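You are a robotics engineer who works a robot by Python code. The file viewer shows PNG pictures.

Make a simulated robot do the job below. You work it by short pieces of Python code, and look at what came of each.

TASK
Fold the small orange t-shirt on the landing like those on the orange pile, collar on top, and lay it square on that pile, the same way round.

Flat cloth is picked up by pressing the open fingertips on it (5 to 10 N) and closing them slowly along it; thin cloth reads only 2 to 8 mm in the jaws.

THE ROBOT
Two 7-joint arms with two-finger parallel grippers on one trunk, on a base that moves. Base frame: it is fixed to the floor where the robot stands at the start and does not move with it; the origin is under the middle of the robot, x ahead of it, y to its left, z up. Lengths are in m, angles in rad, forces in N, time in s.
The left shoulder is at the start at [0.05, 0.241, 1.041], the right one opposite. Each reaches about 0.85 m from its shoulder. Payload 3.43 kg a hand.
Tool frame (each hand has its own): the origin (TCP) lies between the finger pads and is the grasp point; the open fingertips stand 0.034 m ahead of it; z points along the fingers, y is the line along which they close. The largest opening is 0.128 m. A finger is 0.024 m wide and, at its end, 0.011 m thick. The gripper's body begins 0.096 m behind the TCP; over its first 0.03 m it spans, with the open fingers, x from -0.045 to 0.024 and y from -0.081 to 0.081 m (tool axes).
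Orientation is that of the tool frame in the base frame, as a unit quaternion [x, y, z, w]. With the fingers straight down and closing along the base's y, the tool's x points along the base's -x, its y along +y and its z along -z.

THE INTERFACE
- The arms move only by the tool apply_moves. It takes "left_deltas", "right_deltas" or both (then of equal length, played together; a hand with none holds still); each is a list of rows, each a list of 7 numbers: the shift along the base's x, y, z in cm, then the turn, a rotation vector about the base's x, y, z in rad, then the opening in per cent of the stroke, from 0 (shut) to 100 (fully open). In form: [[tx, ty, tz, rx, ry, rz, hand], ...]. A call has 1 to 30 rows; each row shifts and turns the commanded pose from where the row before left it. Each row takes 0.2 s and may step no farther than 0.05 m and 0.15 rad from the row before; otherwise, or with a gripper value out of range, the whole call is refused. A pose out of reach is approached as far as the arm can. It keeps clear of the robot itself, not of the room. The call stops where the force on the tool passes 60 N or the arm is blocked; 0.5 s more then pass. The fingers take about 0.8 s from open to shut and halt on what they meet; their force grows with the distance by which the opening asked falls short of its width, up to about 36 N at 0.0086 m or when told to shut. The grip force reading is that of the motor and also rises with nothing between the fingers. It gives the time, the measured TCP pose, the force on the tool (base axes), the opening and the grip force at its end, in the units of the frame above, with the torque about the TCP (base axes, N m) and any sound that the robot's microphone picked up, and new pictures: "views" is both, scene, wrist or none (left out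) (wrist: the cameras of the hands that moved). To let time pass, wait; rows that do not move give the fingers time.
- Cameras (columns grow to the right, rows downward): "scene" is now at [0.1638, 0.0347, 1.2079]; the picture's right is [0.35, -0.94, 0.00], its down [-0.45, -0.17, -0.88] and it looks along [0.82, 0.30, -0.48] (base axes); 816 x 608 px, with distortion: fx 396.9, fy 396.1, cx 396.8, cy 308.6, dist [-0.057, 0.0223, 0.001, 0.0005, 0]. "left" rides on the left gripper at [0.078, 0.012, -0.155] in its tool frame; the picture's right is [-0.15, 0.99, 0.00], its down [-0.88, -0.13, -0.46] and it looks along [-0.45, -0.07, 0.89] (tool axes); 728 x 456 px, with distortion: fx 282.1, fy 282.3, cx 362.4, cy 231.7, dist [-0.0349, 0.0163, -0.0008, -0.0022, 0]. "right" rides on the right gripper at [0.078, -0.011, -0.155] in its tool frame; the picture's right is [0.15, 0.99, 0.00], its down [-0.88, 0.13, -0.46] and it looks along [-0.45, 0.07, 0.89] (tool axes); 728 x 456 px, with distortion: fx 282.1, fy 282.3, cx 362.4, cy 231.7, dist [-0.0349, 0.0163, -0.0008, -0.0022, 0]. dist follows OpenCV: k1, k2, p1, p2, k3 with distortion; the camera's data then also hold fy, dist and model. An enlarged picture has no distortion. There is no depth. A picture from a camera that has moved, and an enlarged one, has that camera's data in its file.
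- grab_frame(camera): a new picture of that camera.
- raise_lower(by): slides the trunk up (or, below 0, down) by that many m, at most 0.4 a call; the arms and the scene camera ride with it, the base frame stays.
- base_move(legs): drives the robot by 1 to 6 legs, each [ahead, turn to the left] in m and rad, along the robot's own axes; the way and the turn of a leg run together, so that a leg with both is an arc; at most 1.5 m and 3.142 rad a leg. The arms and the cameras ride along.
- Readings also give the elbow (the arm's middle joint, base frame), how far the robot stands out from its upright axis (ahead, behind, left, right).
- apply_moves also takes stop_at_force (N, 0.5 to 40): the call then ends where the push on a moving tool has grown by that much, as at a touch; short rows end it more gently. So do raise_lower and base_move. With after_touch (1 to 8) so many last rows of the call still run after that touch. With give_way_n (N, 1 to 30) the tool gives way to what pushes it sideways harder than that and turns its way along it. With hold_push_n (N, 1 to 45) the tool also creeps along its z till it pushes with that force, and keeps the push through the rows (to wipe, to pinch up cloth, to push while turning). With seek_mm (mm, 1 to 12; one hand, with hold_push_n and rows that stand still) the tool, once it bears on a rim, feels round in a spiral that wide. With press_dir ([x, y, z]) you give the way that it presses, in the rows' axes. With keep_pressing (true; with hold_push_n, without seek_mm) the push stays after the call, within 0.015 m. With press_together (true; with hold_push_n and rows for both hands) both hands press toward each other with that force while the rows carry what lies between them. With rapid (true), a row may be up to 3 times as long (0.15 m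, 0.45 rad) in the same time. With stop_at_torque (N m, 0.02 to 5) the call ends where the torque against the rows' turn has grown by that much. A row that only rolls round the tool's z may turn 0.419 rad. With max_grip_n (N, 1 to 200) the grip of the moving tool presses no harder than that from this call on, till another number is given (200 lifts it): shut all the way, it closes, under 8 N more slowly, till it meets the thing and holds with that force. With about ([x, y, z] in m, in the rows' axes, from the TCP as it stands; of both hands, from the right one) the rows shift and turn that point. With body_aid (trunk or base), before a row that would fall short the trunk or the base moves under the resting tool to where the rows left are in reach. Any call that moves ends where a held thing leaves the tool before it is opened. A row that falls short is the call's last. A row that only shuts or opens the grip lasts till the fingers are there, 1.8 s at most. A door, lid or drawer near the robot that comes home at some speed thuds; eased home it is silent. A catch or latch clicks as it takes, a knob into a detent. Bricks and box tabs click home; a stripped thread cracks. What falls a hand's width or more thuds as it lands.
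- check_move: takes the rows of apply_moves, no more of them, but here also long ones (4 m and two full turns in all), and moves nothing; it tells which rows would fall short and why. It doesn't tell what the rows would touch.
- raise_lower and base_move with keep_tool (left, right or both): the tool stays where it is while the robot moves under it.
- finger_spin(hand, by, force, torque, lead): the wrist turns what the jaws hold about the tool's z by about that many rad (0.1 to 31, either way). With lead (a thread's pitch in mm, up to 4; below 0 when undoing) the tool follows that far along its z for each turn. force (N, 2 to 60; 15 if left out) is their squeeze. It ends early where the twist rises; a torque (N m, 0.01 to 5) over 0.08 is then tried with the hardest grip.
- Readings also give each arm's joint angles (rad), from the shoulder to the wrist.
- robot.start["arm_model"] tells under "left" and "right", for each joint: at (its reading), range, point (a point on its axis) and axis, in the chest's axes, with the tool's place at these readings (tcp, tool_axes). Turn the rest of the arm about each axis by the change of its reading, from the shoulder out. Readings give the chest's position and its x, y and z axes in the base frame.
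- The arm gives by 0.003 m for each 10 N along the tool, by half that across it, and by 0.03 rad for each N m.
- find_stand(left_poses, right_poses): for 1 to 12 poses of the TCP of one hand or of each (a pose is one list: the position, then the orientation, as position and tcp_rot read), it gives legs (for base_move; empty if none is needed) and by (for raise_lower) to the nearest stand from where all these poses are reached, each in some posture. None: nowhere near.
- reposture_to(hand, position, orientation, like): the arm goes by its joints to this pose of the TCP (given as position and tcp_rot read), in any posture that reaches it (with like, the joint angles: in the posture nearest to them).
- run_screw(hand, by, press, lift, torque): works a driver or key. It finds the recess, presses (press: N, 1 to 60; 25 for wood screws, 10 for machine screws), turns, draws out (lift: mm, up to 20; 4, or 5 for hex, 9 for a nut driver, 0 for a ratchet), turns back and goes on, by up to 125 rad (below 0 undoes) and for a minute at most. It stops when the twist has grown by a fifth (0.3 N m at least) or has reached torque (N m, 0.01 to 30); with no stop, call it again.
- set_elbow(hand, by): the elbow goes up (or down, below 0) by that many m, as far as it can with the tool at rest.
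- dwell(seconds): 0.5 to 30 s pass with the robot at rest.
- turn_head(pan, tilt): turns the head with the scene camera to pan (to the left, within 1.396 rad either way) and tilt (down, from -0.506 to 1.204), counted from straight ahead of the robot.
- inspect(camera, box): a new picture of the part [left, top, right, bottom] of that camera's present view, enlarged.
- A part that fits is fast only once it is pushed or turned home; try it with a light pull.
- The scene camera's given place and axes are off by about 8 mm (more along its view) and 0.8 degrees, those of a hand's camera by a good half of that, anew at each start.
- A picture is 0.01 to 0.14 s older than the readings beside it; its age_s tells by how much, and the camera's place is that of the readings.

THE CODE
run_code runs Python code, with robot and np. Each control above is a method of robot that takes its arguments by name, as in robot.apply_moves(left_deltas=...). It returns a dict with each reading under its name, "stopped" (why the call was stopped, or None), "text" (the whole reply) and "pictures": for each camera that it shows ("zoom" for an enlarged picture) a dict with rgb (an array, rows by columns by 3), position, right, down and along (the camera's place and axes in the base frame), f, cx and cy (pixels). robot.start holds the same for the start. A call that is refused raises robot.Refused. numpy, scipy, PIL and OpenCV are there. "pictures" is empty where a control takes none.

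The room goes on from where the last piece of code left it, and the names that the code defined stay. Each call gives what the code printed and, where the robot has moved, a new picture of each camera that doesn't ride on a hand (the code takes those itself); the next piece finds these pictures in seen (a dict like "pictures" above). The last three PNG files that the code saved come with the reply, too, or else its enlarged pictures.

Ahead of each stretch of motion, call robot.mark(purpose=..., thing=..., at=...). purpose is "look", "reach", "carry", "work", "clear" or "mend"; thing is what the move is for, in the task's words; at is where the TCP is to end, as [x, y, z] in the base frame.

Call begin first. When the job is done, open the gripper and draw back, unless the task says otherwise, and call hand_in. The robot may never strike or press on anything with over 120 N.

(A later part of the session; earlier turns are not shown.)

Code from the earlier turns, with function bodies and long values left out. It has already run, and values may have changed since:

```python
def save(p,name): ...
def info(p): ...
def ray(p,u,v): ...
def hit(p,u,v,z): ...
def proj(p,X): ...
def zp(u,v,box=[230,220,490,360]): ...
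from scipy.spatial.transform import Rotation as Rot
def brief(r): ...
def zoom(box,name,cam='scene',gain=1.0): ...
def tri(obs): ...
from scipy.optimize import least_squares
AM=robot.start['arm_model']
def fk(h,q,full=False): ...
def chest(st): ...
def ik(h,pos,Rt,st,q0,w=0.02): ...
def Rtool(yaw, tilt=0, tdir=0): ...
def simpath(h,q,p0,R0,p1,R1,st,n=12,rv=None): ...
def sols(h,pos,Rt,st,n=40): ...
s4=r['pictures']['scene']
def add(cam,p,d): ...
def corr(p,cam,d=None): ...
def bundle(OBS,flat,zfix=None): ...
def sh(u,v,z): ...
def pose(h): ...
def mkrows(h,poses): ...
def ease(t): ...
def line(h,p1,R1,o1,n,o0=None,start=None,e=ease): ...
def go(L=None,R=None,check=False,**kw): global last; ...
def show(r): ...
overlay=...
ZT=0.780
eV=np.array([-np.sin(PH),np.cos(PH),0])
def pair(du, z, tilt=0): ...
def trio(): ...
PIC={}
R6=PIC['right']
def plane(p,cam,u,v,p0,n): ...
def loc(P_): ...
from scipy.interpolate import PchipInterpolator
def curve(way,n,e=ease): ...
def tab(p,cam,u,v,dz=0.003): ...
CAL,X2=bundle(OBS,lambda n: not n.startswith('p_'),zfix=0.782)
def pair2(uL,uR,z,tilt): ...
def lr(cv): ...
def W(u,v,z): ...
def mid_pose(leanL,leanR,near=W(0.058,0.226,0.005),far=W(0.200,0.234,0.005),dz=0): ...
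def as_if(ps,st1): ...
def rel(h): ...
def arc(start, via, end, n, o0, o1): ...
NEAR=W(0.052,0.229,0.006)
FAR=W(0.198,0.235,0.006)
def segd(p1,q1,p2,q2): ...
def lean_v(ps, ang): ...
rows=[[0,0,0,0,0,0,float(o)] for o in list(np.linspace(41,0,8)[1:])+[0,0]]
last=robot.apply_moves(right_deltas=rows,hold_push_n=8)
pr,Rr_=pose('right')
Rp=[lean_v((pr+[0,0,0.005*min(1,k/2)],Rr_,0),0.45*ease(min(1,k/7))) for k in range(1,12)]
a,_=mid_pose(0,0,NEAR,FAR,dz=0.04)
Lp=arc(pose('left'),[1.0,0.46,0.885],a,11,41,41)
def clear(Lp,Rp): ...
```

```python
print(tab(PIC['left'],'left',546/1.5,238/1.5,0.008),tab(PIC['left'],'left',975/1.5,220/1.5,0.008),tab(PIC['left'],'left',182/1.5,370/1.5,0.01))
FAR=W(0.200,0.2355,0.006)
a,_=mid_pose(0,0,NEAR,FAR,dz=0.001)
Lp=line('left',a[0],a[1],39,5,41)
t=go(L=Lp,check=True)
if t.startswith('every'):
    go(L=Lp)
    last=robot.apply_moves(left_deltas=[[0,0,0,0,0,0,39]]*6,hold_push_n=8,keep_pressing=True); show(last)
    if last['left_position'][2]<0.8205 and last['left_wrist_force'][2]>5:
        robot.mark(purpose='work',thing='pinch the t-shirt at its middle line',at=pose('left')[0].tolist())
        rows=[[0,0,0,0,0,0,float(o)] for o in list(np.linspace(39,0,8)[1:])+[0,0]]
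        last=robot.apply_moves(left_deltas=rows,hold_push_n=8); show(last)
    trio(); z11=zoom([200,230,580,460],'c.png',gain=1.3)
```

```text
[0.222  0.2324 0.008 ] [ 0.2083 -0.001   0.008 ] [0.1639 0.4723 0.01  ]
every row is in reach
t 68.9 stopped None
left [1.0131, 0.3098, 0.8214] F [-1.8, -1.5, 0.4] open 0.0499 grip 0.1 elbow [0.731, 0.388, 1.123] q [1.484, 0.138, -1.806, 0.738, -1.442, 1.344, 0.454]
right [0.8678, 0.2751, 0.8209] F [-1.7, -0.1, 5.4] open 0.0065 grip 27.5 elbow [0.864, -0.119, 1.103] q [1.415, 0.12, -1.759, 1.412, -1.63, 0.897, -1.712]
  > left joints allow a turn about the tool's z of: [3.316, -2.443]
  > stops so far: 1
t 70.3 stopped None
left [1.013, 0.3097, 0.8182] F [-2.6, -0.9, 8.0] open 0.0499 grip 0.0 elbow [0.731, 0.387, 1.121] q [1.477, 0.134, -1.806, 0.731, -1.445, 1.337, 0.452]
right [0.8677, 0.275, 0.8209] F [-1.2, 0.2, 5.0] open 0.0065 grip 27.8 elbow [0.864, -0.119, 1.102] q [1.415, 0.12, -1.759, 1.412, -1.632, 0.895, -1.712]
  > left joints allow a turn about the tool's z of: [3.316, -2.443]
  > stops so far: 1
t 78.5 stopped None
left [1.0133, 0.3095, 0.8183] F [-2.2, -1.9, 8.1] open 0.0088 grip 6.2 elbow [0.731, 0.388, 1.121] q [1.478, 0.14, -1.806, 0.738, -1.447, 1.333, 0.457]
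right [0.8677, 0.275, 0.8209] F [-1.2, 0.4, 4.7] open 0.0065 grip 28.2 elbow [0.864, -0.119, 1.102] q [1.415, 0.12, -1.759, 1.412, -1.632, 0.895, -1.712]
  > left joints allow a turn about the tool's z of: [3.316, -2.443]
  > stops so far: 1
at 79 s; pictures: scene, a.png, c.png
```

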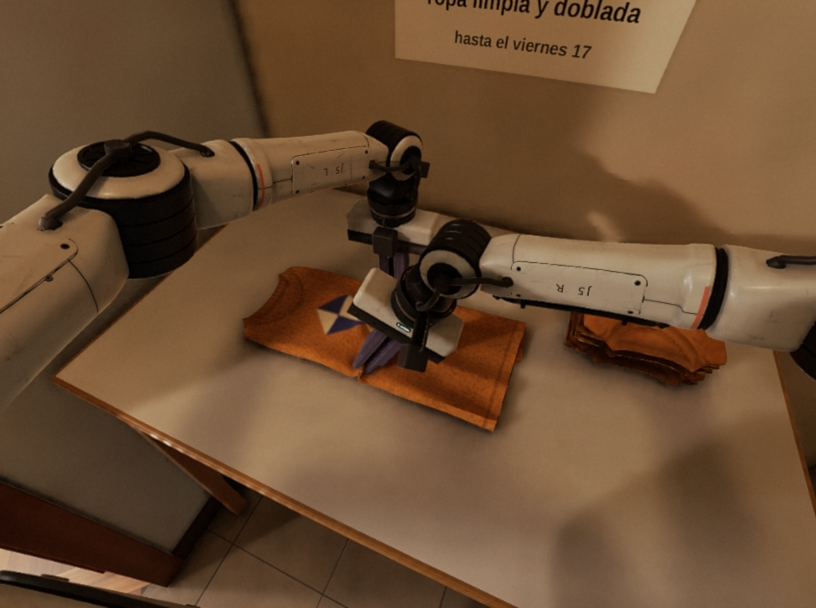

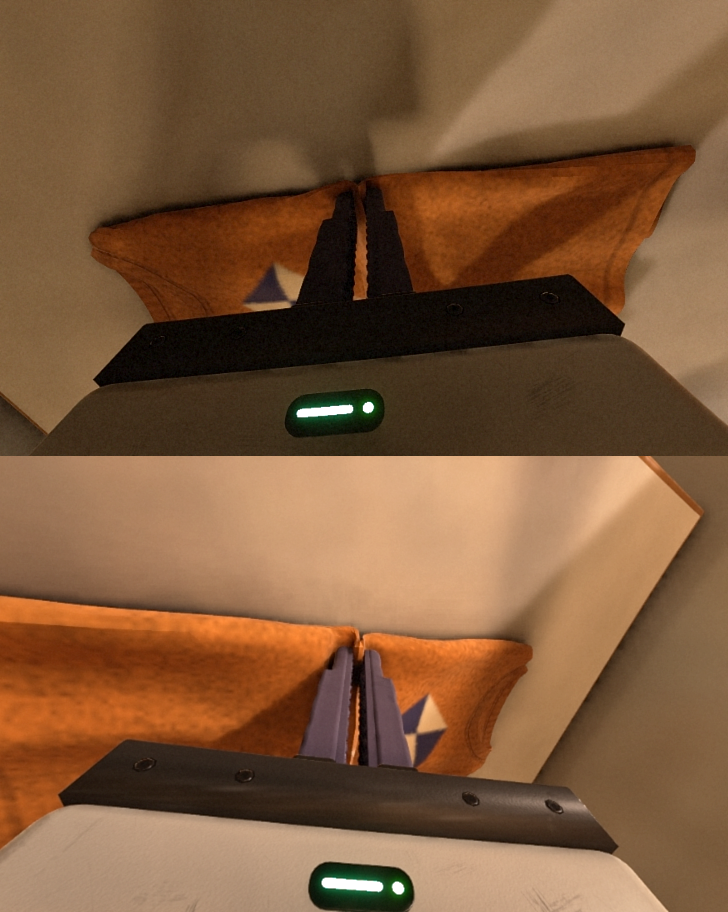

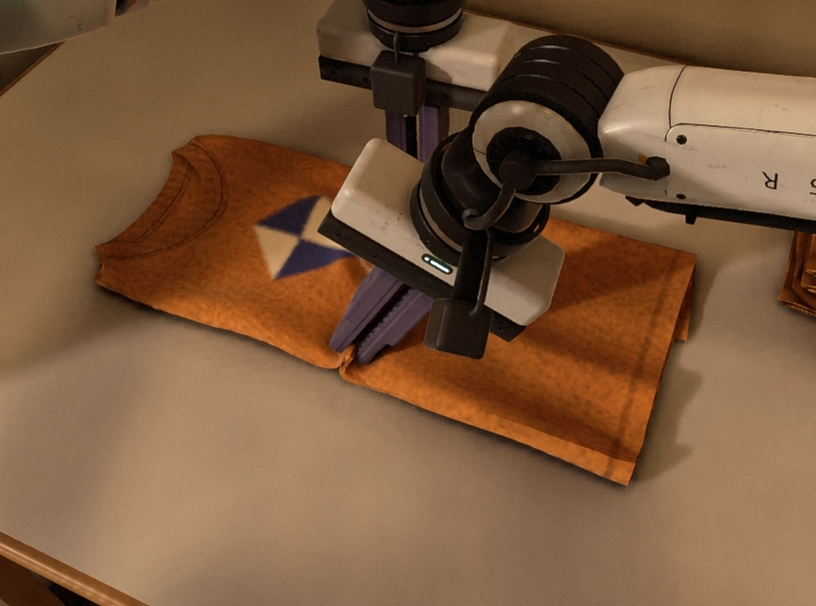

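```python
def tip(h): p,Rm=pose(h); return p+0.034*Rm[:,2]
tl_,tr_=tip('left'),tip('right'); print(tl_,tr_)
SP=np.linalg.norm((tl_-tr_)[:2]); PSI0=np.arctan2(*(tl_-tr_)[[1,0]]); C0=(tl_+tr_)/2; print(SP,PSI0,C0)
def pk(C,psi,pL,pR,lean=0.0,sp=None,o=0):
    sp=SP+0.001 if sp is None else sp
    ax=np.array([np.cos(psi),np.sin(psi),0]); out=[]
    for sg,yaw,pit in [(1,np.pi+psi,pL),(-1,psi,pR)]:
        Rm=Rot.from_rotvec(pit*ax).as_matrix()@Rtool(yaw,-sg*lean,psi)
        t=np.array(C)+sg*sp/2*ax; out.append((t-0.034*Rm[:,2],Rm,o))
    return out
def pkpath(way,n,e=ease,ts=None):
    way=np.array(way,float)
    if ts is None:
        s_=np.r_[0,np.cumsum(np.linalg.norm(np.diff(way[:,:3],axis=0),axis=1))]; ts=s_/s_[-1]
    f=PchipInterpolator(ts,way); o=[pk(w[:3],*w[3:]) for w in [f(e(k/n)) for k in range(1,n+1)]]
    return [a for a,b in o],[b for a,b in o]
way=[(*C0,PSI0,0,0.45,0),(C0[0]-0.003,C0[1]-0.003,0.90,PSI0,0,0.45,0),(C0[0]-0.02,C0[1]-0.025,1.05,PSI0+0.1,0,0.40,0.0)]
Lp,Rp=pkpath(way,14)
clear(Lp,Rp); t=go(L=Lp,R=Rp,check=True)
if t.startswith('every'):
    robot.mark(purpose='work',thing='fold the t-shirt in half by lifting its middle line',at=Lp[-1][0].tolist())
    go(L=Lp,R=Rp); trio(); z12=zoom([200,130,600,430],'b.png',gain=1.3)
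```

```text
[1.0134 0.3094 0.7843] [0.8659 0.2898 0.7903]
0.14883533585754716 0.13265119106569156 [0.9397 0.2996 0.7873]
[(0.161, 0.0), (0.161, 0.0), (0.161, 0.0), (0.161, 0.0), (0.161, 0.0), (0.161, 0.0), (0.161, 0.0), (0.161, 0.0), (0.161, 0.0), (0.16, 0.0), (0.16, 0.0), (0.16, 0.0), (0.159, 0.0), (0.159, 0.0)]
[ 1.9126  0.1423 -1.677   0.7947 -1.288   1.767   0.6309] [ 1.8352  0.1949 -1.4465  1.4955 -1.2425  1.3684 -1.7698] [0.715  0.3879 1.2561] [ 0.8617 -0.1392  1.2371]
every row is in reach
t 81.8 stopped None
left [0.9923, 0.2925, 1.0801] F [-1.4, -0.4, -2.0] open 0.0083 grip 3.9 elbow [0.716, 0.387, 1.252] q [1.902, 0.15, -1.665, 0.798, -1.302, 1.775, 0.627]
right [0.8497, 0.2453, 1.0773] F [-1.4, 0.1, -0.7] open 0.0068 grip 28.2 elbow [0.86, -0.138, 1.235] q [1.834, 0.18, -1.452, 1.482, -1.244, 1.365, -1.768]
  > left joints allow a turn about the tool's z of: [3.665, -2.443]
  > right joints allow a turn about the tool's z of: [5.585, -1.222]
  > stops so far: 1
at 83 s; pictures: scene, a.png, b.png
```

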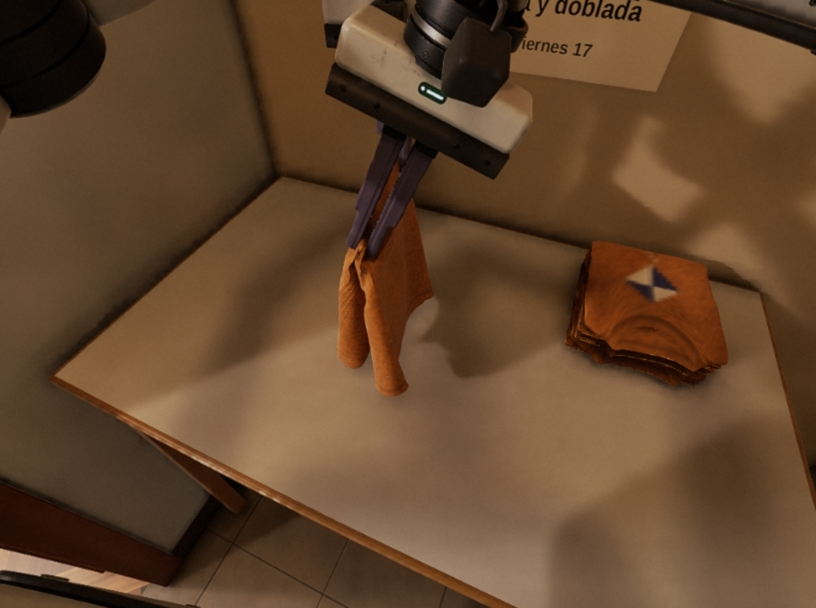

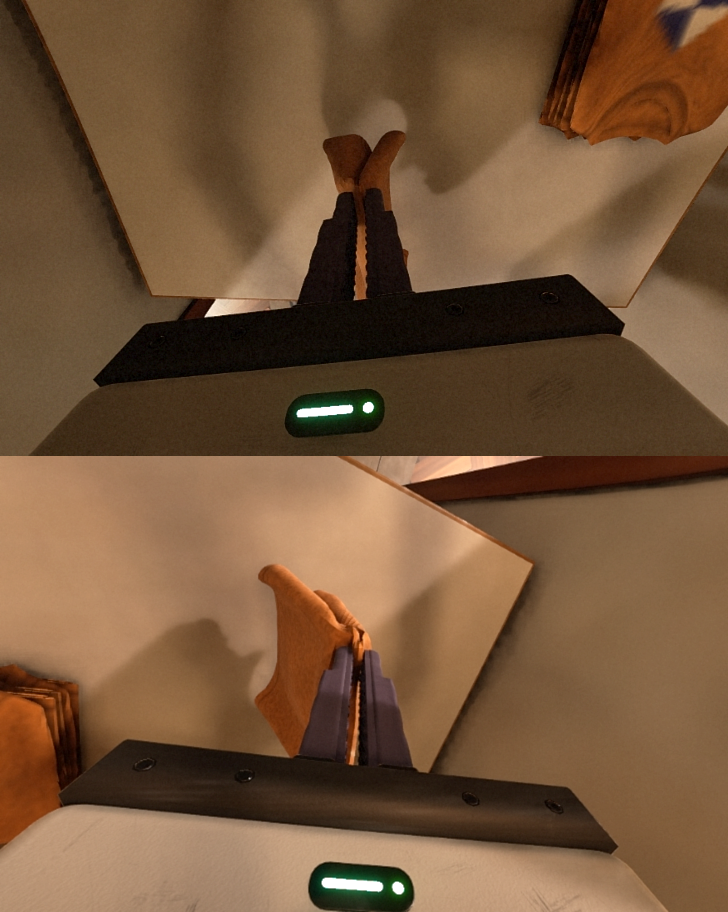

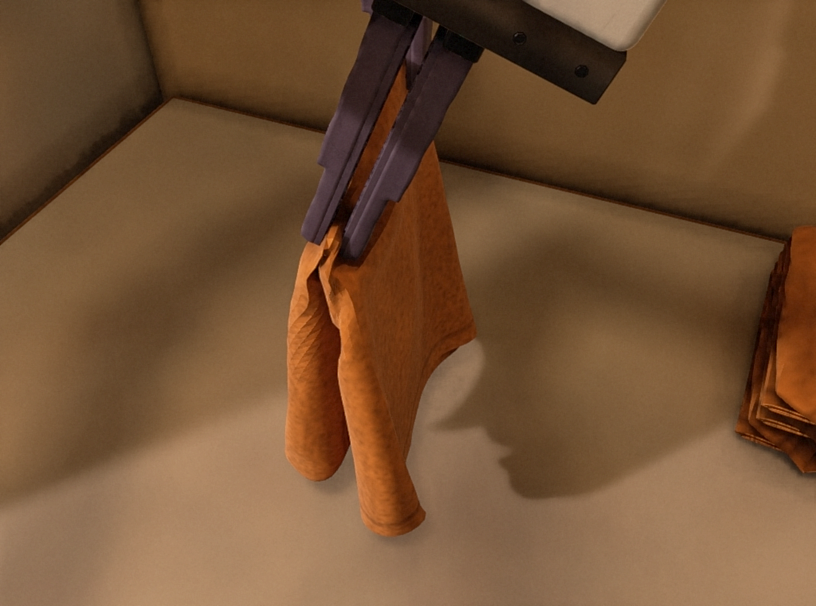

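```python
g=robot.grab_frame(camera='left'); print(g['text'])
z=zoom([280,110,440,310],'b.png',cam='left',gain=2.0)
z=zoom([240,90,440,310],'c.png',cam='right',gain=1.3)
# pile frame
PP=0.095; pX=np.array([np.cos(PP),np.sin(PP),0]); pY=np.array([-np.sin(PP),np.cos(PP),0])
PF=np.array([1.267,-0.066,0]); ZP=0.834
for k in ['p_nL','p_nR','p_sL','p_sR','p_fL','p_fR','p_kc']: print(k,(X2[k]-PF)@pX,(X2[k]-PF)@pY)
# table front edge
for p,cam,qs in [(s4,'scene',[(77,399),(300,520),(470,603)]),(R6,'right',[(278,5),(270,270)]),(PIC['left'],'left',[(150,296),(628,307)])]:
    print([hit(corr(p,cam),*q,ZT) for q in qs])
```

```text
taken
p_nL -0.2418601730996381 0.055351935904107606
p_nR -0.24124712789442035 -0.05114289168391307
p_sL -0.21340832817456584 0.0981156418443276
p_sR -0.21427461209912557 -0.09523261216969742
p_fL -0.006069660175702651 0.09403499126505589
p_fR -0.01272945054691631 -0.08852283620314502
p_kc -0.08977355516175296 -0.0020234831998179495
[array([0.637 , 0.7053, 0.78  ]), array([0.6544, 0.2721, 0.78  ]), array([0.6676, 0.0423, 0.78  ])]
[array([0.6613, 0.2214, 0.78  ]), array([ 0.6928, -0.3073,  0.78  ])]
[array([0.6386, 0.7211, 0.78  ]), array([ 0.689 , -0.3136,  0.78  ])]
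at 84 s; pictures: b.png, c.png
```

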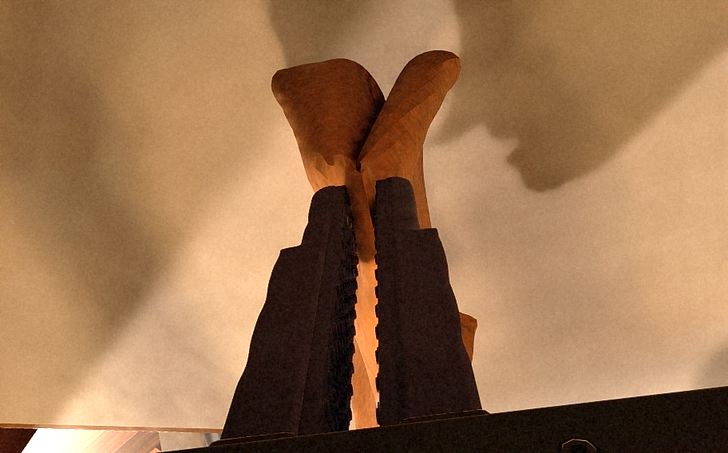

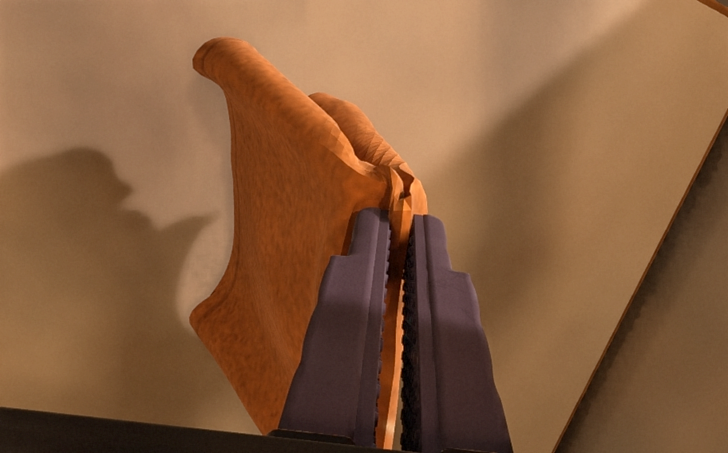

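```python
def hand(C,psi,sg,pit,lean,tw=0,sp=None):
    sp=SP+0.001 if sp is None else sp
    ax=np.array([np.cos(psi),np.sin(psi),0])
    Rm=Rot.from_rotvec(pit*ax).as_matrix()@Rtool(psi+(np.pi if sg>0 else 0),-sg*lean,psi)@Rot.from_rotvec([0,0,tw]).as_matrix()
    t=np.array(C)+sg*sp/2*ax; return (t-0.034*Rm[:,2],Rm,0)
ST2=(0.49,0.046,-0.09,1.229)
def PW(x,y,z): return PF+x*pX+y*pY+np.array([0,0,z])
PSF=PP+np.pi/2
def best(h,C,psi,st,q0,x0,wp=0.3,marg=0.12):
    sg=1 if h=='left' else -1; Rc,c=chest(st); lo,hi=np.array(AM[h]['range']).T
    def f(x):
        p,Rm,_=hand(C,psi,sg,*x[7:]); a,b=fk(h,x[:7])
        return np.r_[(Rc@a+c-p)*100,Rot.from_matrix(Rm.T@Rc@b).as_rotvec()*30,wp*x[7],0.8*(x[8]-0.1),0.8*x[9],0.05*(x[:7]-q0)]
    lo2=np.r_[lo+marg,-1.8,-0.1,-0.3];hi2=np.r_[hi-marg,0.8,0.35,0.3]; lo2[3]=0.45
    o=least_squares(f,np.clip(np.r_[q0,x0],lo2+1e-3,hi2-1e-3),bounds=(lo2,hi2))
    pts=(Rc@fk(h,o.x[:7],True)[2].T).T+c
    return o.x[:7],o.x[7:],np.linalg.norm(o.fun[:6]),pts
np.set_printoptions(precision=2,suppress=True)
q=np.array([1.7,0.2,-2.4,1.0,-2.2,0.3,-2.85]); x=np.array([-1,0.1,0])
for xx,zz in [(-0.02,0.86),(-0.05,0.91),(-0.12,0.98),(-0.2,1.02),(-0.29,1.03)]:
    q,x,e,pts=best('right',PW(xx,0,zz),PSF,ST2,q,x); print('R',xx,zz,q,x,round(e,2),pts[3],pts[5])
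q=np.array([1.5,0.0,-1.9,0.7,-2.0,0.8,2.5]); x=np.array([-0.7,0.1,0])
for xx,zz in [(-0.02,0.86),(-0.05,0.91),(-0.12,0.98),(-0.2,1.02),(-0.29,1.03)]:
    q,x,e,pts=best('left',PW(xx,0,zz),PSF,ST2,q,x); print('L',xx,zz,q,x,round(e,2),pts[3],pts[5])
```

```text
R -0.02 0.86 [ 1.54  0.2  -2.45  0.9  -2.58  0.13 -2.88] [-0.91  0.11  0.01] 0.0 [ 0.82 -0.27  1.2 ] [ 1.05 -0.19  1.03]
R -0.05 0.91 [ 1.73  0.31 -2.45  1.22 -2.56  0.25 -2.88] [-0.89  0.11  0.02] 0.0 [ 0.81 -0.31  1.26] [ 1.02 -0.19  1.08]
R -0.12 0.98 [ 1.99  0.49 -2.45  1.67 -2.53  0.46 -2.88] [-0.89  0.09  0.04] 0.0 [ 0.77 -0.36  1.33] [ 0.95 -0.2   1.15]
R -0.2 1.02 [ 2.17  0.64 -2.45  2.04 -2.48  0.67 -2.88] [-0.87  0.05  0.07] 0.0 [ 0.72 -0.39  1.36] [ 0.87 -0.19  1.19]
R -0.29 1.03 [ 2.31  0.75 -2.45  2.34 -2.39  0.88 -2.88] [-0.81 -0.01  0.08] 0.0 [ 0.68 -0.42  1.38] [ 0.79 -0.18  1.22]
L -0.02 0.86 [ 1.37 -0.12 -1.79  0.45 -1.86  0.81  2.48] [-0.57  0.15 -0.  ] 0.0 [0.85 0.2  1.16] [1.09 0.03 1.08]
L -0.05 0.91 [ 1.47 -0.12 -1.68  0.45 -1.71  1.07  2.36] [-0.39  0.13 -0.  ] 0.0 [0.86 0.2  1.2 ] [1.11 0.03 1.16]
L -0.12 0.98 [ 1.6  -0.13 -1.58  0.45 -1.55  1.44  2.33] [-0.12  0.11 -0.  ] 0.0 [0.86 0.19 1.24] [1.11 0.02 1.25]
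L -0.2 1.02 [ 1.67  0.02 -1.53  0.84 -1.45  1.6   2.58] [0.03 0.1  0.  ] 0.0 [0.87 0.24 1.26] [1.07 0.02 1.29]
L -0.29 1.03 [ 1.78  0.16 -1.66  1.3  -1.27  1.5   2.88] [0.06 0.1  0.01] 0.0 [0.87 0.28 1.29] [0.99 0.01 1.3 ]
at 84 s; pictures: none, as the robot has not moved
```

```python
np.set_printoptions(precision=3,suppress=True)
def cur_st(): return (*last['robot x, y, heading'],last['chest position'][2])
def cur_pair(st1=None):
    a,b=tip('left'),tip('right')
    if st1 is not None:
        R0,c0=chest(cur_st());R1,c1=chest(st1); a=R1@R0.T@(a-c0)+c1; b=R1@R0.T@(b-c0)+c1
    return (a+b)/2,np.arctan2(*(a-b)[[1,0]])
def hp(w):
    C,psi,pL,pR,lL,lR,tw=w[:3],*w[3:]
    return hand(C,psi,1,pL,lL),hand(C,psi,-1,pR,lR,tw)
def hpath(way,ts,n,e=ease):
    f=PchipInterpolator(ts,np.array(way,float)); o=[hp(f(e(k/n))) for k in range(1,n+1)]
    return [a for a,b in o],[b for a,b in o]
def blockd(a,b):
    # distance between the two hands' bodies, by sample points
    def pts(ps):
        p,Rm=ps[:2]; P_=[[x,y,z] for x in (-0.045,0.024) for y in np.linspace(-.081,.081,7) for z in (-.096,-.125,-.15)]+[[-0.068,y,z] for y in (-.02,.02) for z in (-.13,-.16,-.19)]
        return np.array(P_)@Rm.T+p
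    return np.linalg.norm(pts(a)[:,None]-pts(b)[None],axis=2).min()
def sim(Lp,Rp,st,every=2):
    ql=np.array(last['left_joint angles']);qr=np.array(last['right_joint angles'])
    for i,(a,b) in enumerate(zip(Lp,Rp)):
        ql,el,pl=ik('left',a[0],a[1],st,ql); qr,er,pr=ik('right',b[0],b[1],st,qr)
        A=[(pl[3],pl[5]),(pl[5],a[0]-0.1*a[1][:,2])];B=[(pr[3],pr[5]),(pr[5],b[0]-0.1*b[1][:,2])]
        if i%every==every-1: print(i+1,'d',round(min(segd(*x,*y) for x in A for y in B),3),round(blockd(a,b),3),'e',round(el,2),round(er,2),np.round(ql,2),np.round(qr,2),np.round(pr[3],2))
Cs,ps=cur_pair(ST2); print(Cs,ps)
wayA=[(*Cs,ps,0,0.4,0,0,0),
      (0.995,0.035,1.11,0.45,0.0,0.1,0.08,0.10,0),
      (0.985,-0.04,1.085,1.05,-0.05,-0.6,0.10,0.10,0.03),
      (*PW(-0.29,0,1.05),PSF,-0.15,-1.0,0.10,0.05,0.06)]
Lp,Rp=hpath(wayA,[0,0.33,0.67,1],22)
wayB=[wayA[-1],(*PW(-0.2,0,1.02),PSF,-0.25,-1.0,0.1,0.08,0.05),(*PW(-0.1,0,0.96),PSF,-0.45,-1.0,0.12,0.1,0.03),(*PW(-0.02,0,0.86),PSF,-0.68,-0.98,0.12,0.1,0)]
L2,R2=hpath(wayB,[0,0.33,0.67,1],8,e=lambda t:t)
sim(Lp+L2,Rp+R2,ST2)
go(L=[as_if(x,ST2) for x in Lp+L2],R=[as_if(x,ST2) for x in Rp+R2],check=True)
```

```text
[1.008 0.103 1.122] -0.12102217681724318
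2 d 0.163 0.031 e 0.0 0.0 [ 1.9   0.12 -1.67  0.77 -1.29  1.78  0.72] [ 1.83  0.23 -1.44  1.52 -1.24  1.4  -1.87] [ 0.81 -0.28  1.31]
4 d 0.168 0.033 e 0.0 0.0 [ 1.89  0.1  -1.67  0.73 -1.27  1.79  0.85] [ 1.83  0.27 -1.44  1.54 -1.23  1.46 -2.01] [ 0.8  -0.29  1.31]
6 d 0.173 0.039 e 0.0 0.0 [ 1.89  0.09 -1.67  0.73 -1.25  1.79  1.02] [ 1.85  0.3  -1.45  1.56 -1.25  1.54 -2.18] [ 0.8  -0.3   1.31]
8 d 0.174 0.047 e 0.0 0.0 [ 1.88  0.11 -1.67  0.79 -1.23  1.77  1.24] [ 1.87  0.32 -1.47  1.6  -1.28  1.61 -2.37] [ 0.8  -0.3   1.32]
10 d 0.176 0.048 e 0.0 0.0 [ 1.88  0.14 -1.67  0.89 -1.2   1.72  1.5 ] [ 1.91  0.34 -1.52  1.69 -1.38  1.67 -2.52] [ 0.79 -0.31  1.33]
12 d 0.182 0.05 e 0.0 0.0 [ 1.89  0.18 -1.68  1.03 -1.19  1.64  1.79] [ 1.96  0.39 -1.6   1.9  -1.57  1.68 -2.6 ] [ 0.78 -0.32  1.34]
14 d 0.191 0.07 e 0.0 0.0 [ 1.9   0.22 -1.7   1.17 -1.2   1.55  2.08] [ 1.97  0.49 -1.69  2.13 -1.81  1.63 -2.66] [ 0.77 -0.35  1.34]
16 d 0.197 0.068 e 0.0 0.0 [ 1.91  0.24 -1.72  1.3  -1.22  1.47  2.37] [ 1.96  0.63 -1.78  2.31 -2.06  1.54 -2.76] [ 0.75 -0.39  1.32]
18 d 0.2 0.067 e 0.0 0.0 [ 1.94  0.23 -1.75  1.41 -1.25  1.4   2.64] [ 1.93  0.8  -1.89  2.42 -2.33  1.4  -2.88] [ 0.72 -0.43  1.3 ]
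20 d 0.202 0.067 e 0.0 0.0 [ 1.96  0.21 -1.78  1.49 -1.28  1.36  2.87] [ 1.97  0.93 -2.06  2.46 -2.55  1.2  -2.95] [ 0.68 -0.45  1.3 ]
22 d 0.202 0.066 e 0.0 0.0 [ 2.18  0.1  -2.07  1.53 -1.04  1.12  2.95] [ 2.07  1.   -2.26  2.45 -2.72  1.01 -2.95] [ 0.66 -0.46  1.3 ]
24 d 0.201 0.067 e 0.0 0.0 [ 2.09  0.07 -2.13  1.35 -1.11  1.09  2.84] [ 1.97  0.87 -2.23  2.19 -2.74  0.84 -2.95] [ 0.7  -0.44  1.3 ]
26 d 0.197 0.069 e 0.0 0.0 [ 1.97  0.02 -2.21  1.17 -1.21  0.98  2.77] [ 1.83  0.71 -2.21  1.87 -2.77  0.67 -2.94] [ 0.74 -0.41  1.28]
28 d 0.191 0.067 e 0.0 0.0 [ 1.82 -0.05 -2.32  0.99 -1.37  0.79  2.79] [ 1.66  0.53 -2.18  1.48 -2.81  0.49 -2.93] [ 0.78 -0.37  1.24]
30 d 0.184 0.052 e 0.0 0.0 [ 1.53 -0.18 -2.46  0.64 -1.53  0.6   2.85] [ 1.42  0.29 -2.17  0.95 -2.81  0.25 -2.95] [ 0.81 -0.3   1.17]
every row is in reach
at 84 s; pictures: scene
```

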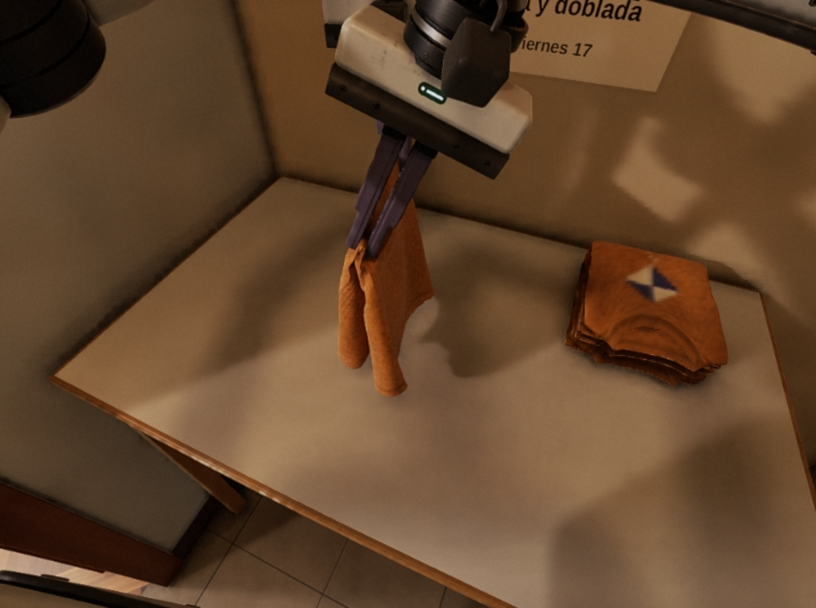

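```python
robot.mark(purpose='carry',thing='the folded t-shirt to the orange pile',at=PW(-0.04,0.075,0.88).tolist())
last=robot.raise_lower(by=0.072); show(last)
last=robot.base_move(legs=[[0.037,-0.353]]); show(last); print(cur_st(),cur_pair())
trio(); zp13=zoom([300,200,640,460],'b.png',gain=1.3)
```

```text
t 85.4 stopped None
left [0.9927, 0.2921, 1.1501] F [-1.1, 0.6, -1.3] open 0.0083 grip 4.6 elbow [0.715, 0.388, 1.326] q [1.908, 0.152, -1.688, 0.803, -1.285, 1.761, 0.628]
right [0.8498, 0.245, 1.1479] F [0.6, -0.3, -0.9] open 0.0068 grip 28.0 elbow [0.86, -0.139, 1.309] q [1.836, 0.18, -1.461, 1.485, -1.241, 1.358, -1.768]
  > stops so far: 1
t 87.3 stopped None
left [1.0827, 0.0887, 1.1511] F [-1.6, 0.3, -0.5] open 0.0083 grip 3.7 elbow [0.857, 0.276, 1.326] q [1.909, 0.152, -1.688, 0.803, -1.285, 1.763, 0.628]
right [0.9323, 0.0949, 1.1485] F [-0.4, -0.2, -0.9] open 0.0068 grip 27.9 elbow [0.808, -0.268, 1.309] q [1.836, 0.182, -1.461, 1.485, -1.241, 1.358, -1.77]
  > stops so far: 1
(0.4908, 0.0421, -0.102, 1.2258) (array([1.008, 0.098, 1.117]), np.float64(-0.12789405105576968))
at 88 s; pictures: scene, a.png, b.png
```

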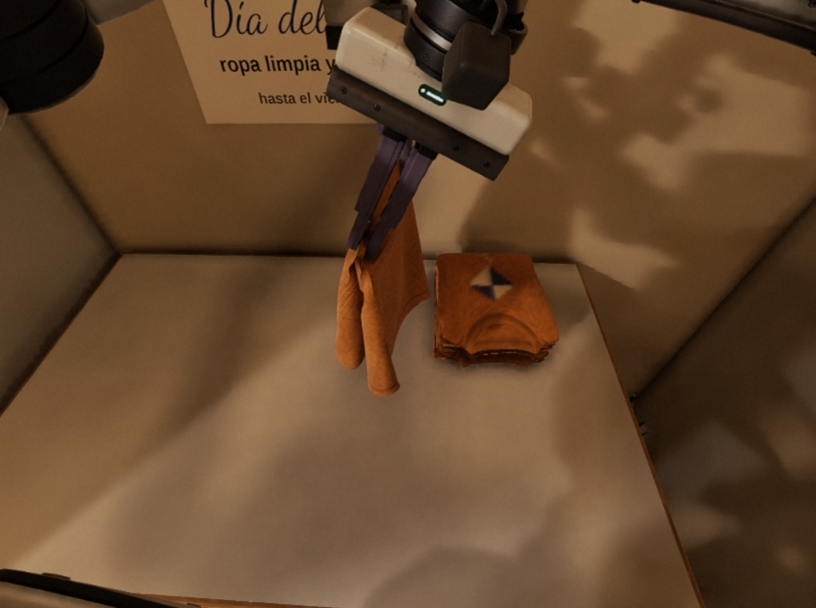

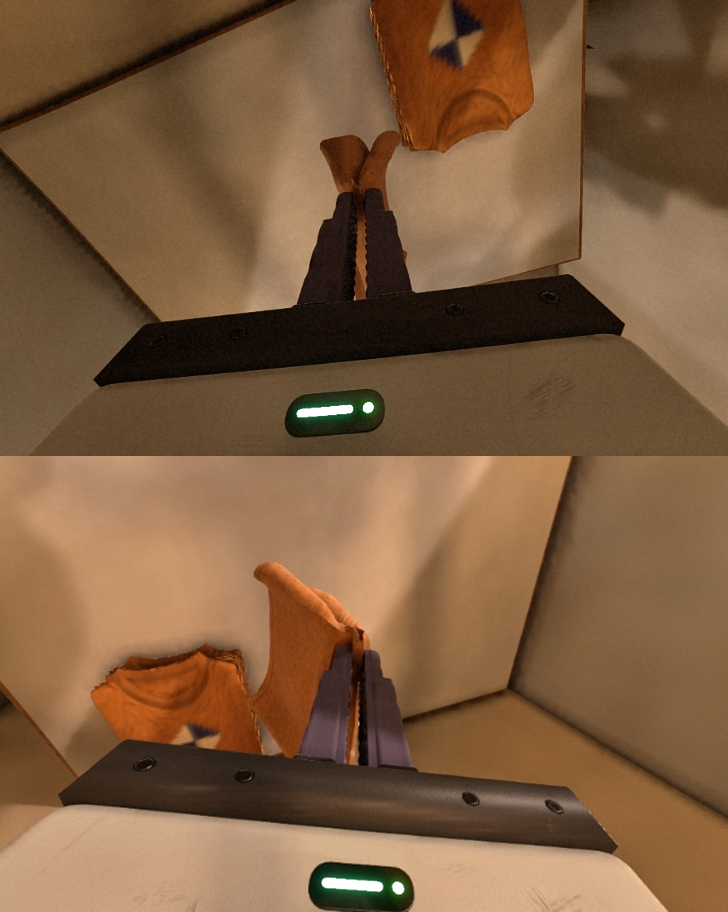

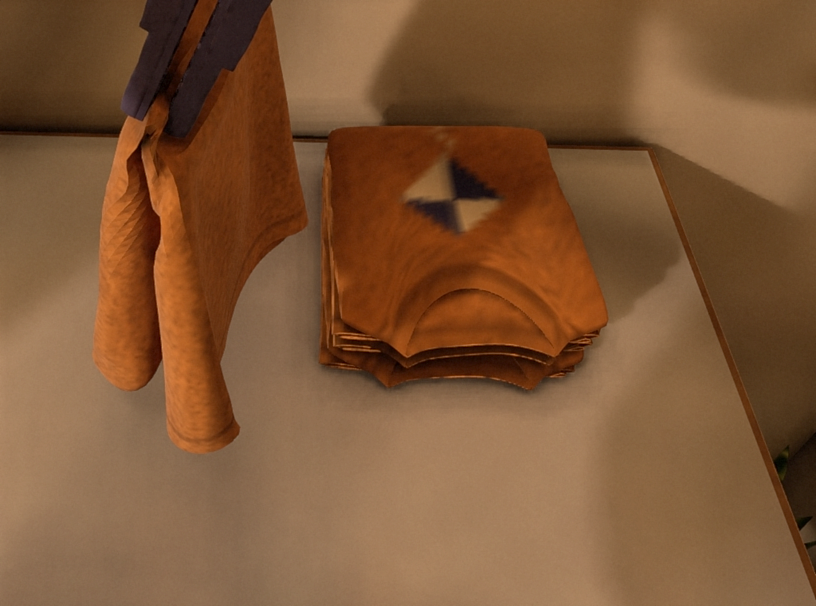

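```python
def pl(P_): return np.array([(P_-PF)@pX,(P_-PF)@pY,P_[2]])
L13=PIC['left'];R13=PIC['right']
for n,o in dict(nL=[(zp13,'scene',407,358),(L13,'left',443,153),(R13,'right',199,652-456)],nR=[(zp13,'scene',554,357),(L13,'left',507,129),(R13,'right',119,669-456)],kc=[(zp13,'scene',454,200),(L13,'left',455,37)],sR=[(zp13,'scene',607,321),(L13,'left',533,103),(R13,'right',90,695-456)]).items():
    Xp,e=tri([(corr(p,c),u,v) for p,c,u,v in o]); print(n,pl(Xp),e)
for n,q,z in [('fL',(330,129),.836),('fR',(545,131),.836),('fM',(440,126),.836),('sL',(341,318),.834),('tableR',(653,146),.78),('tableL',(10,131),.78)]: print(n,pl(hit(corr(zp13,'scene'),*q,z)))
Cs,ps=cur_pair()
wayA=[(*Cs,ps,0,0.4,0,0,0),
      (0.995,0.035,1.11,0.45,0.0,0.1,0.08,0.10,0),
      (0.988,-0.04,1.095,1.05,-0.1,-0.6,0.10,0.10,0.03),
      (*PW(-0.28,0,1.07),PSF,-0.25,-1.0,0.10,0.05,0.06)]
Lp,Rp=hpath(wayA,[0,0.33,0.67,1],24)
sim(Lp,Rp,cur_st(),4); t=go(L=Lp,R=Rp,check=True)
for h,P_ in [('left',Lp),('right',Rp)]:
    rr=np.array(mkrows(h,P_)); print(np.linalg.norm(rr[:,:3],axis=1).max(),np.linalg.norm(rr[:,3:6],axis=1).max())
```

```text
nL [-0.241  0.055  0.827] [array([-2.6,  0. ]), array([ 0.5, -0.1]), array([-0.7,  0.1])]
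nR [-0.241 -0.05   0.828] [array([-0.6, -0.8]), array([-0.8,  0. ]), array([-1.4, -0.2])]
kc [-0.087 -0.002  0.831] [array([-2. ,  0.4]), array([ 1.1, -0.4])]
sR [-0.214 -0.093  0.836] [array([-0.4, -0.8]), array([ 0.2, -0.2]), array([-0. , -0.6])]
fL [-0.004  0.093  0.836]
fR [-0.008 -0.094  0.836]
fM [-0.    -0.004  0.836]
sL [-0.21   0.099  0.834]
tableR [ 0.035 -0.22   0.78 ]
tableL [0.061 0.397 0.78 ]
4 d 0.168 0.032 e 0.0 0.0 [ 1.91  0.14 -1.69  0.78 -1.25  1.78  0.84] [ 1.84  0.24 -1.45  1.53 -1.23  1.44 -1.99] [ 0.8  -0.29  1.31]
8 d 0.174 0.046 e 0.0 0.0 [ 1.9   0.14 -1.7   0.81 -1.21  1.77  1.18] [ 1.87  0.29 -1.47  1.56 -1.26  1.58 -2.31] [ 0.8  -0.3   1.32]
12 d 0.178 0.047 e 0.0 0.0 [ 1.91  0.21 -1.7   1.01 -1.17  1.66  1.66] [ 1.95  0.33 -1.56  1.75 -1.45  1.68 -2.58] [ 0.78 -0.31  1.34]
16 d 0.19 0.069 e 0.0 0.0 [ 1.95  0.29 -1.73  1.3  -1.19  1.48  2.2 ] [ 2.    0.51 -1.7   2.16 -1.85  1.6  -2.72] [ 0.76 -0.36  1.34]
20 d 0.196 0.065 e 0.0 0.0 [ 2.01  0.28 -1.78  1.51 -1.28  1.35  2.72] [ 1.95  0.8  -1.86  2.39 -2.3   1.37 -2.94] [ 0.71 -0.43  1.31]
24 d 0.196 0.062 e 0.0 0.0 [ 2.35  0.07 -2.2   1.59 -0.97  1.01  2.95] [ 2.17  0.93 -2.27  2.41 -2.61  0.97 -2.95] [ 0.66 -0.46  1.33]
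every row is in reach
0.9883448891318122 0.09363680926052541
1.5324146837229018 0.1501830716425635
at 89 s; pictures: scene
```

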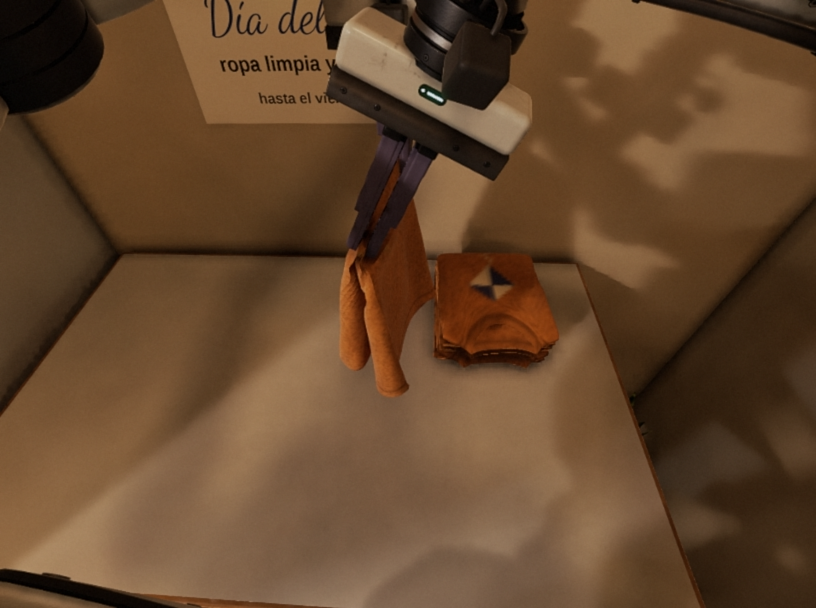

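```python
Lp,Rp=hpath(wayA,[0,0.33,0.67,1],27)
t=go(L=Lp,R=Rp,check=True)
if t.startswith('every'):
    go(L=Lp[:19],R=Rp[:19]); sp=np.linalg.norm(tip('left')-tip('right')); print('spacing',sp,pose('left')[0]-Lp[18][0],pose('right')[0]-Rp[18][0])
    if last['stopped'] is None and abs(sp-SP)<0.008:
        t=go(L=Lp[19:],R=Rp[19:],check=True)
        if t.startswith('every'): go(L=Lp[19:],R=Rp[19:]); print('spacing',np.linalg.norm(tip('left')-tip('right')))
    trio()
```

```text
every row is in reach
t 93.4 stopped None
left [1.0135, 0.0209, 1.1239] F [-2.1, -0.4, -0.5] open 0.006 grip 34.8 elbow [0.851, 0.318, 1.335] q [1.948, 0.288, -1.717, 1.34, -1.22, 1.454, 2.314]
right [0.9388, -0.1177, 1.1163] F [0.9, 1.8, -0.4] open 0.006 grip 25.4 elbow [0.75, -0.377, 1.332] q [1.984, 0.571, -1.724, 2.224, -1.951, 1.569, -2.77]
  > left joints allow a turn about the tool's z of: [5.236, -0.698]
  > right joints allow a turn about the tool's z of: [5.934, -0.349]
  > stops so far: 1
spacing 0.14961458120242613 [0. 0. 0.] [0. 0. 0.]
every row is in reach
t 95.5 stopped None
left [0.9722, -0.0155, 1.1029] F [-0.4, 0.7, -0.7] open 0.0057 grip 34.5 elbow [0.803, 0.265, 1.423] q [2.292, 0.093, -2.126, 1.581, -1.049, 1.072, 2.99]
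right [0.9662, -0.1715, 1.0873] F [2.7, 3.2, -1.3] open 0.006 grip 25.5 elbow [0.659, -0.465, 1.309] q [2.089, 0.974, -2.19, 2.417, -2.613, 1.0, -3.007]
  > left joints allow a turn about the tool's z of: [6.109, -0.349]
  > right joints allow a turn about the tool's z of: [6.283, -0.349]
  > stops so far: 1
spacing 0.14987036884885396
at 96 s; pictures: scene, a.png
```

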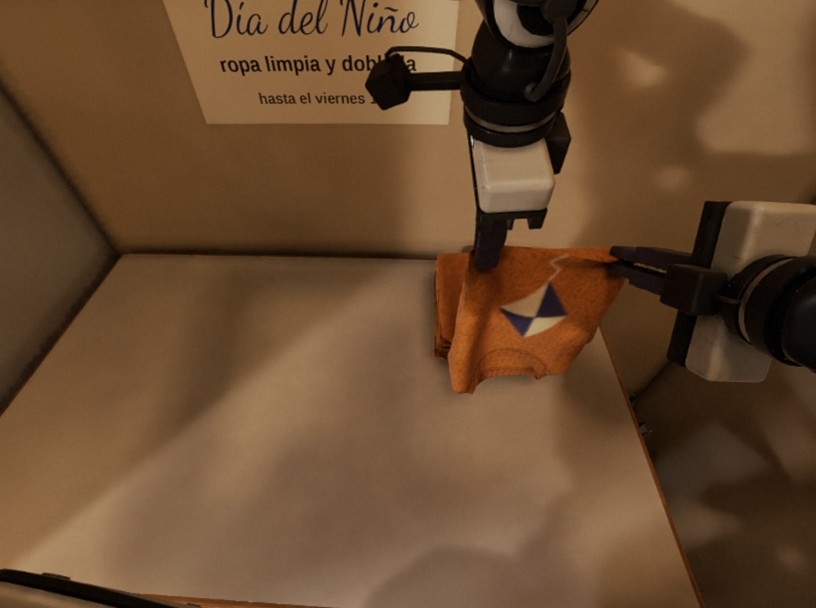

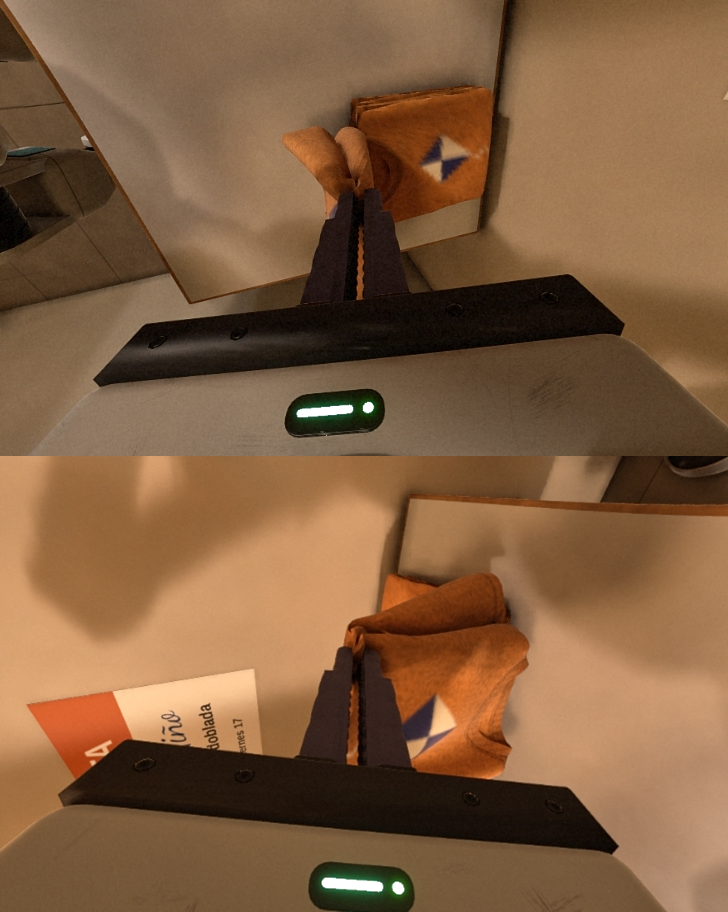

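```python
z14=zoom([410,220,660,410],'a.png',gain=1.4)
zl14=zoom([250,70,510,240],'b.png',cam='left',gain=1.3)
zr14=zoom([320,90,580,340],'c.png',cam='right',gain=1.2)
print(pl(tip('left')),pl(tip('right')))
```

```text
[-0.28   0.075  1.07 ] [-0.281 -0.075  1.069]
at 97 s; pictures: a.png, b.png, c.png
```

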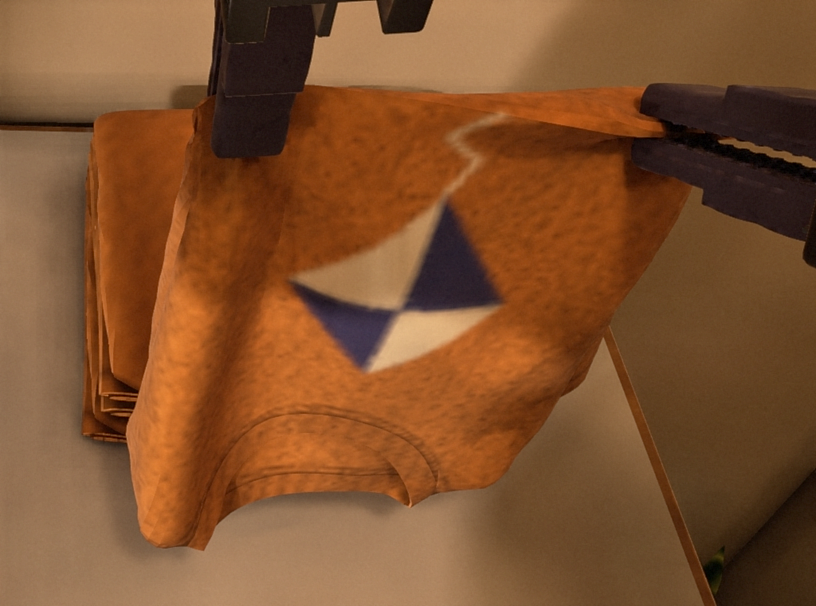

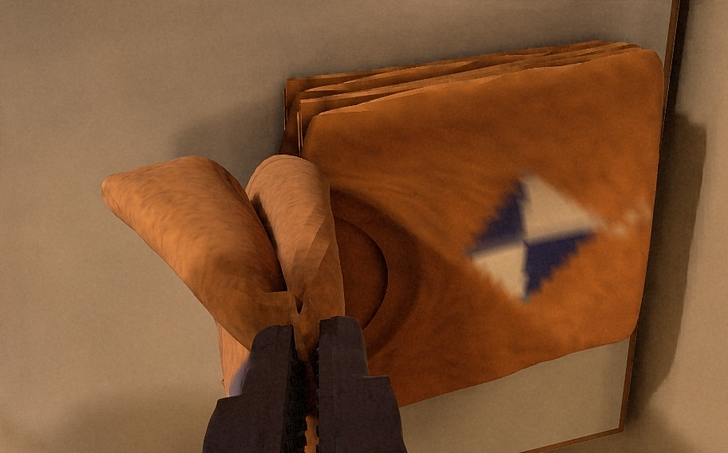

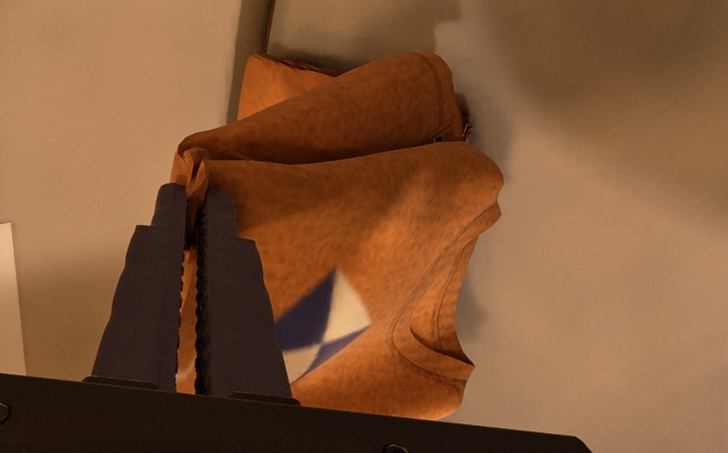

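```python
for n,o in dict(nL=[(z14,'scene',205,549),(zr14,'right',474,366)],nR=[(z14,'scene',411,506),(zr14,'right',500,212)],kc=[(z14,'scene',402,310),(zr14,'right',324,342)],hemR=[(z14,'scene',582,383),(zr14,'right',445,62)],shR=[(z14,'scene',497,484),(zr14,'right',502,172)],shL=[(z14,'scene',150,545),(zr14,'right',458,412),(zl14,'left',104,185)]).items():
    Xp,e=tri([(corr(p,c),u,v) for p,c,u,v in o]); print(n,pl(Xp),e)
for q in [(445,62),(420,53),(463,135)]:
    print([pl(hit(corr(zr14,'right'),*q,z)) for z in (0.85,0.87)])
print([pl(hit(corr(zl14,'left'),*q,0.855)) for q in [(285,155),(104,185),(200,155)]])
```

```text
nL [-0.322  0.065  0.846] [array([-0.5, -2.1]), array([1.5, 0.4])]
nR [-0.292 -0.041  0.835] [array([-0.6, -2.1]), array([1.7, 0.2])]
kc [-0.3    0.005  0.992] [array([-0. , -0.1]), array([0., 0.])]
hemR [-0.245 -0.126  0.872] [array([-0.6, -3.3]), array([2.9, 0.1])]
shR [-0.296 -0.073  0.861] [array([-0.9, -3. ]), array([2.7, 0.2])]
shL [-0.332  0.092  0.865] [array([1.5, 0.1]), array([0.6, 1. ]), array([ 1.4, -1. ])]
[array([-0.229, -0.123,  0.85 ]), array([-0.242, -0.125,  0.87 ])]
[array([-0.209, -0.125,  0.85 ]), array([-0.223, -0.127,  0.87 ])]
[array([-0.257, -0.083,  0.85 ]), array([-0.268, -0.088,  0.87 ])]
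[array([-0.239,  0.085,  0.855]), array([-0.333,  0.09 ,  0.855]), array([-0.283,  0.094,  0.855])]
at 97 s; pictures: none, as the robot has not moved
```

```python
z14=zoom([410,220,660,410],'a.png',gain=1.4)
zl14=zoom([250,70,510,240],'b.png',cam='left',gain=1.3)
zr14=zoom([320,90,580,340],'c.png',cam='right',gain=1.2)
```

```text
at 97 s; pictures: a.png, b.png, c.png
```

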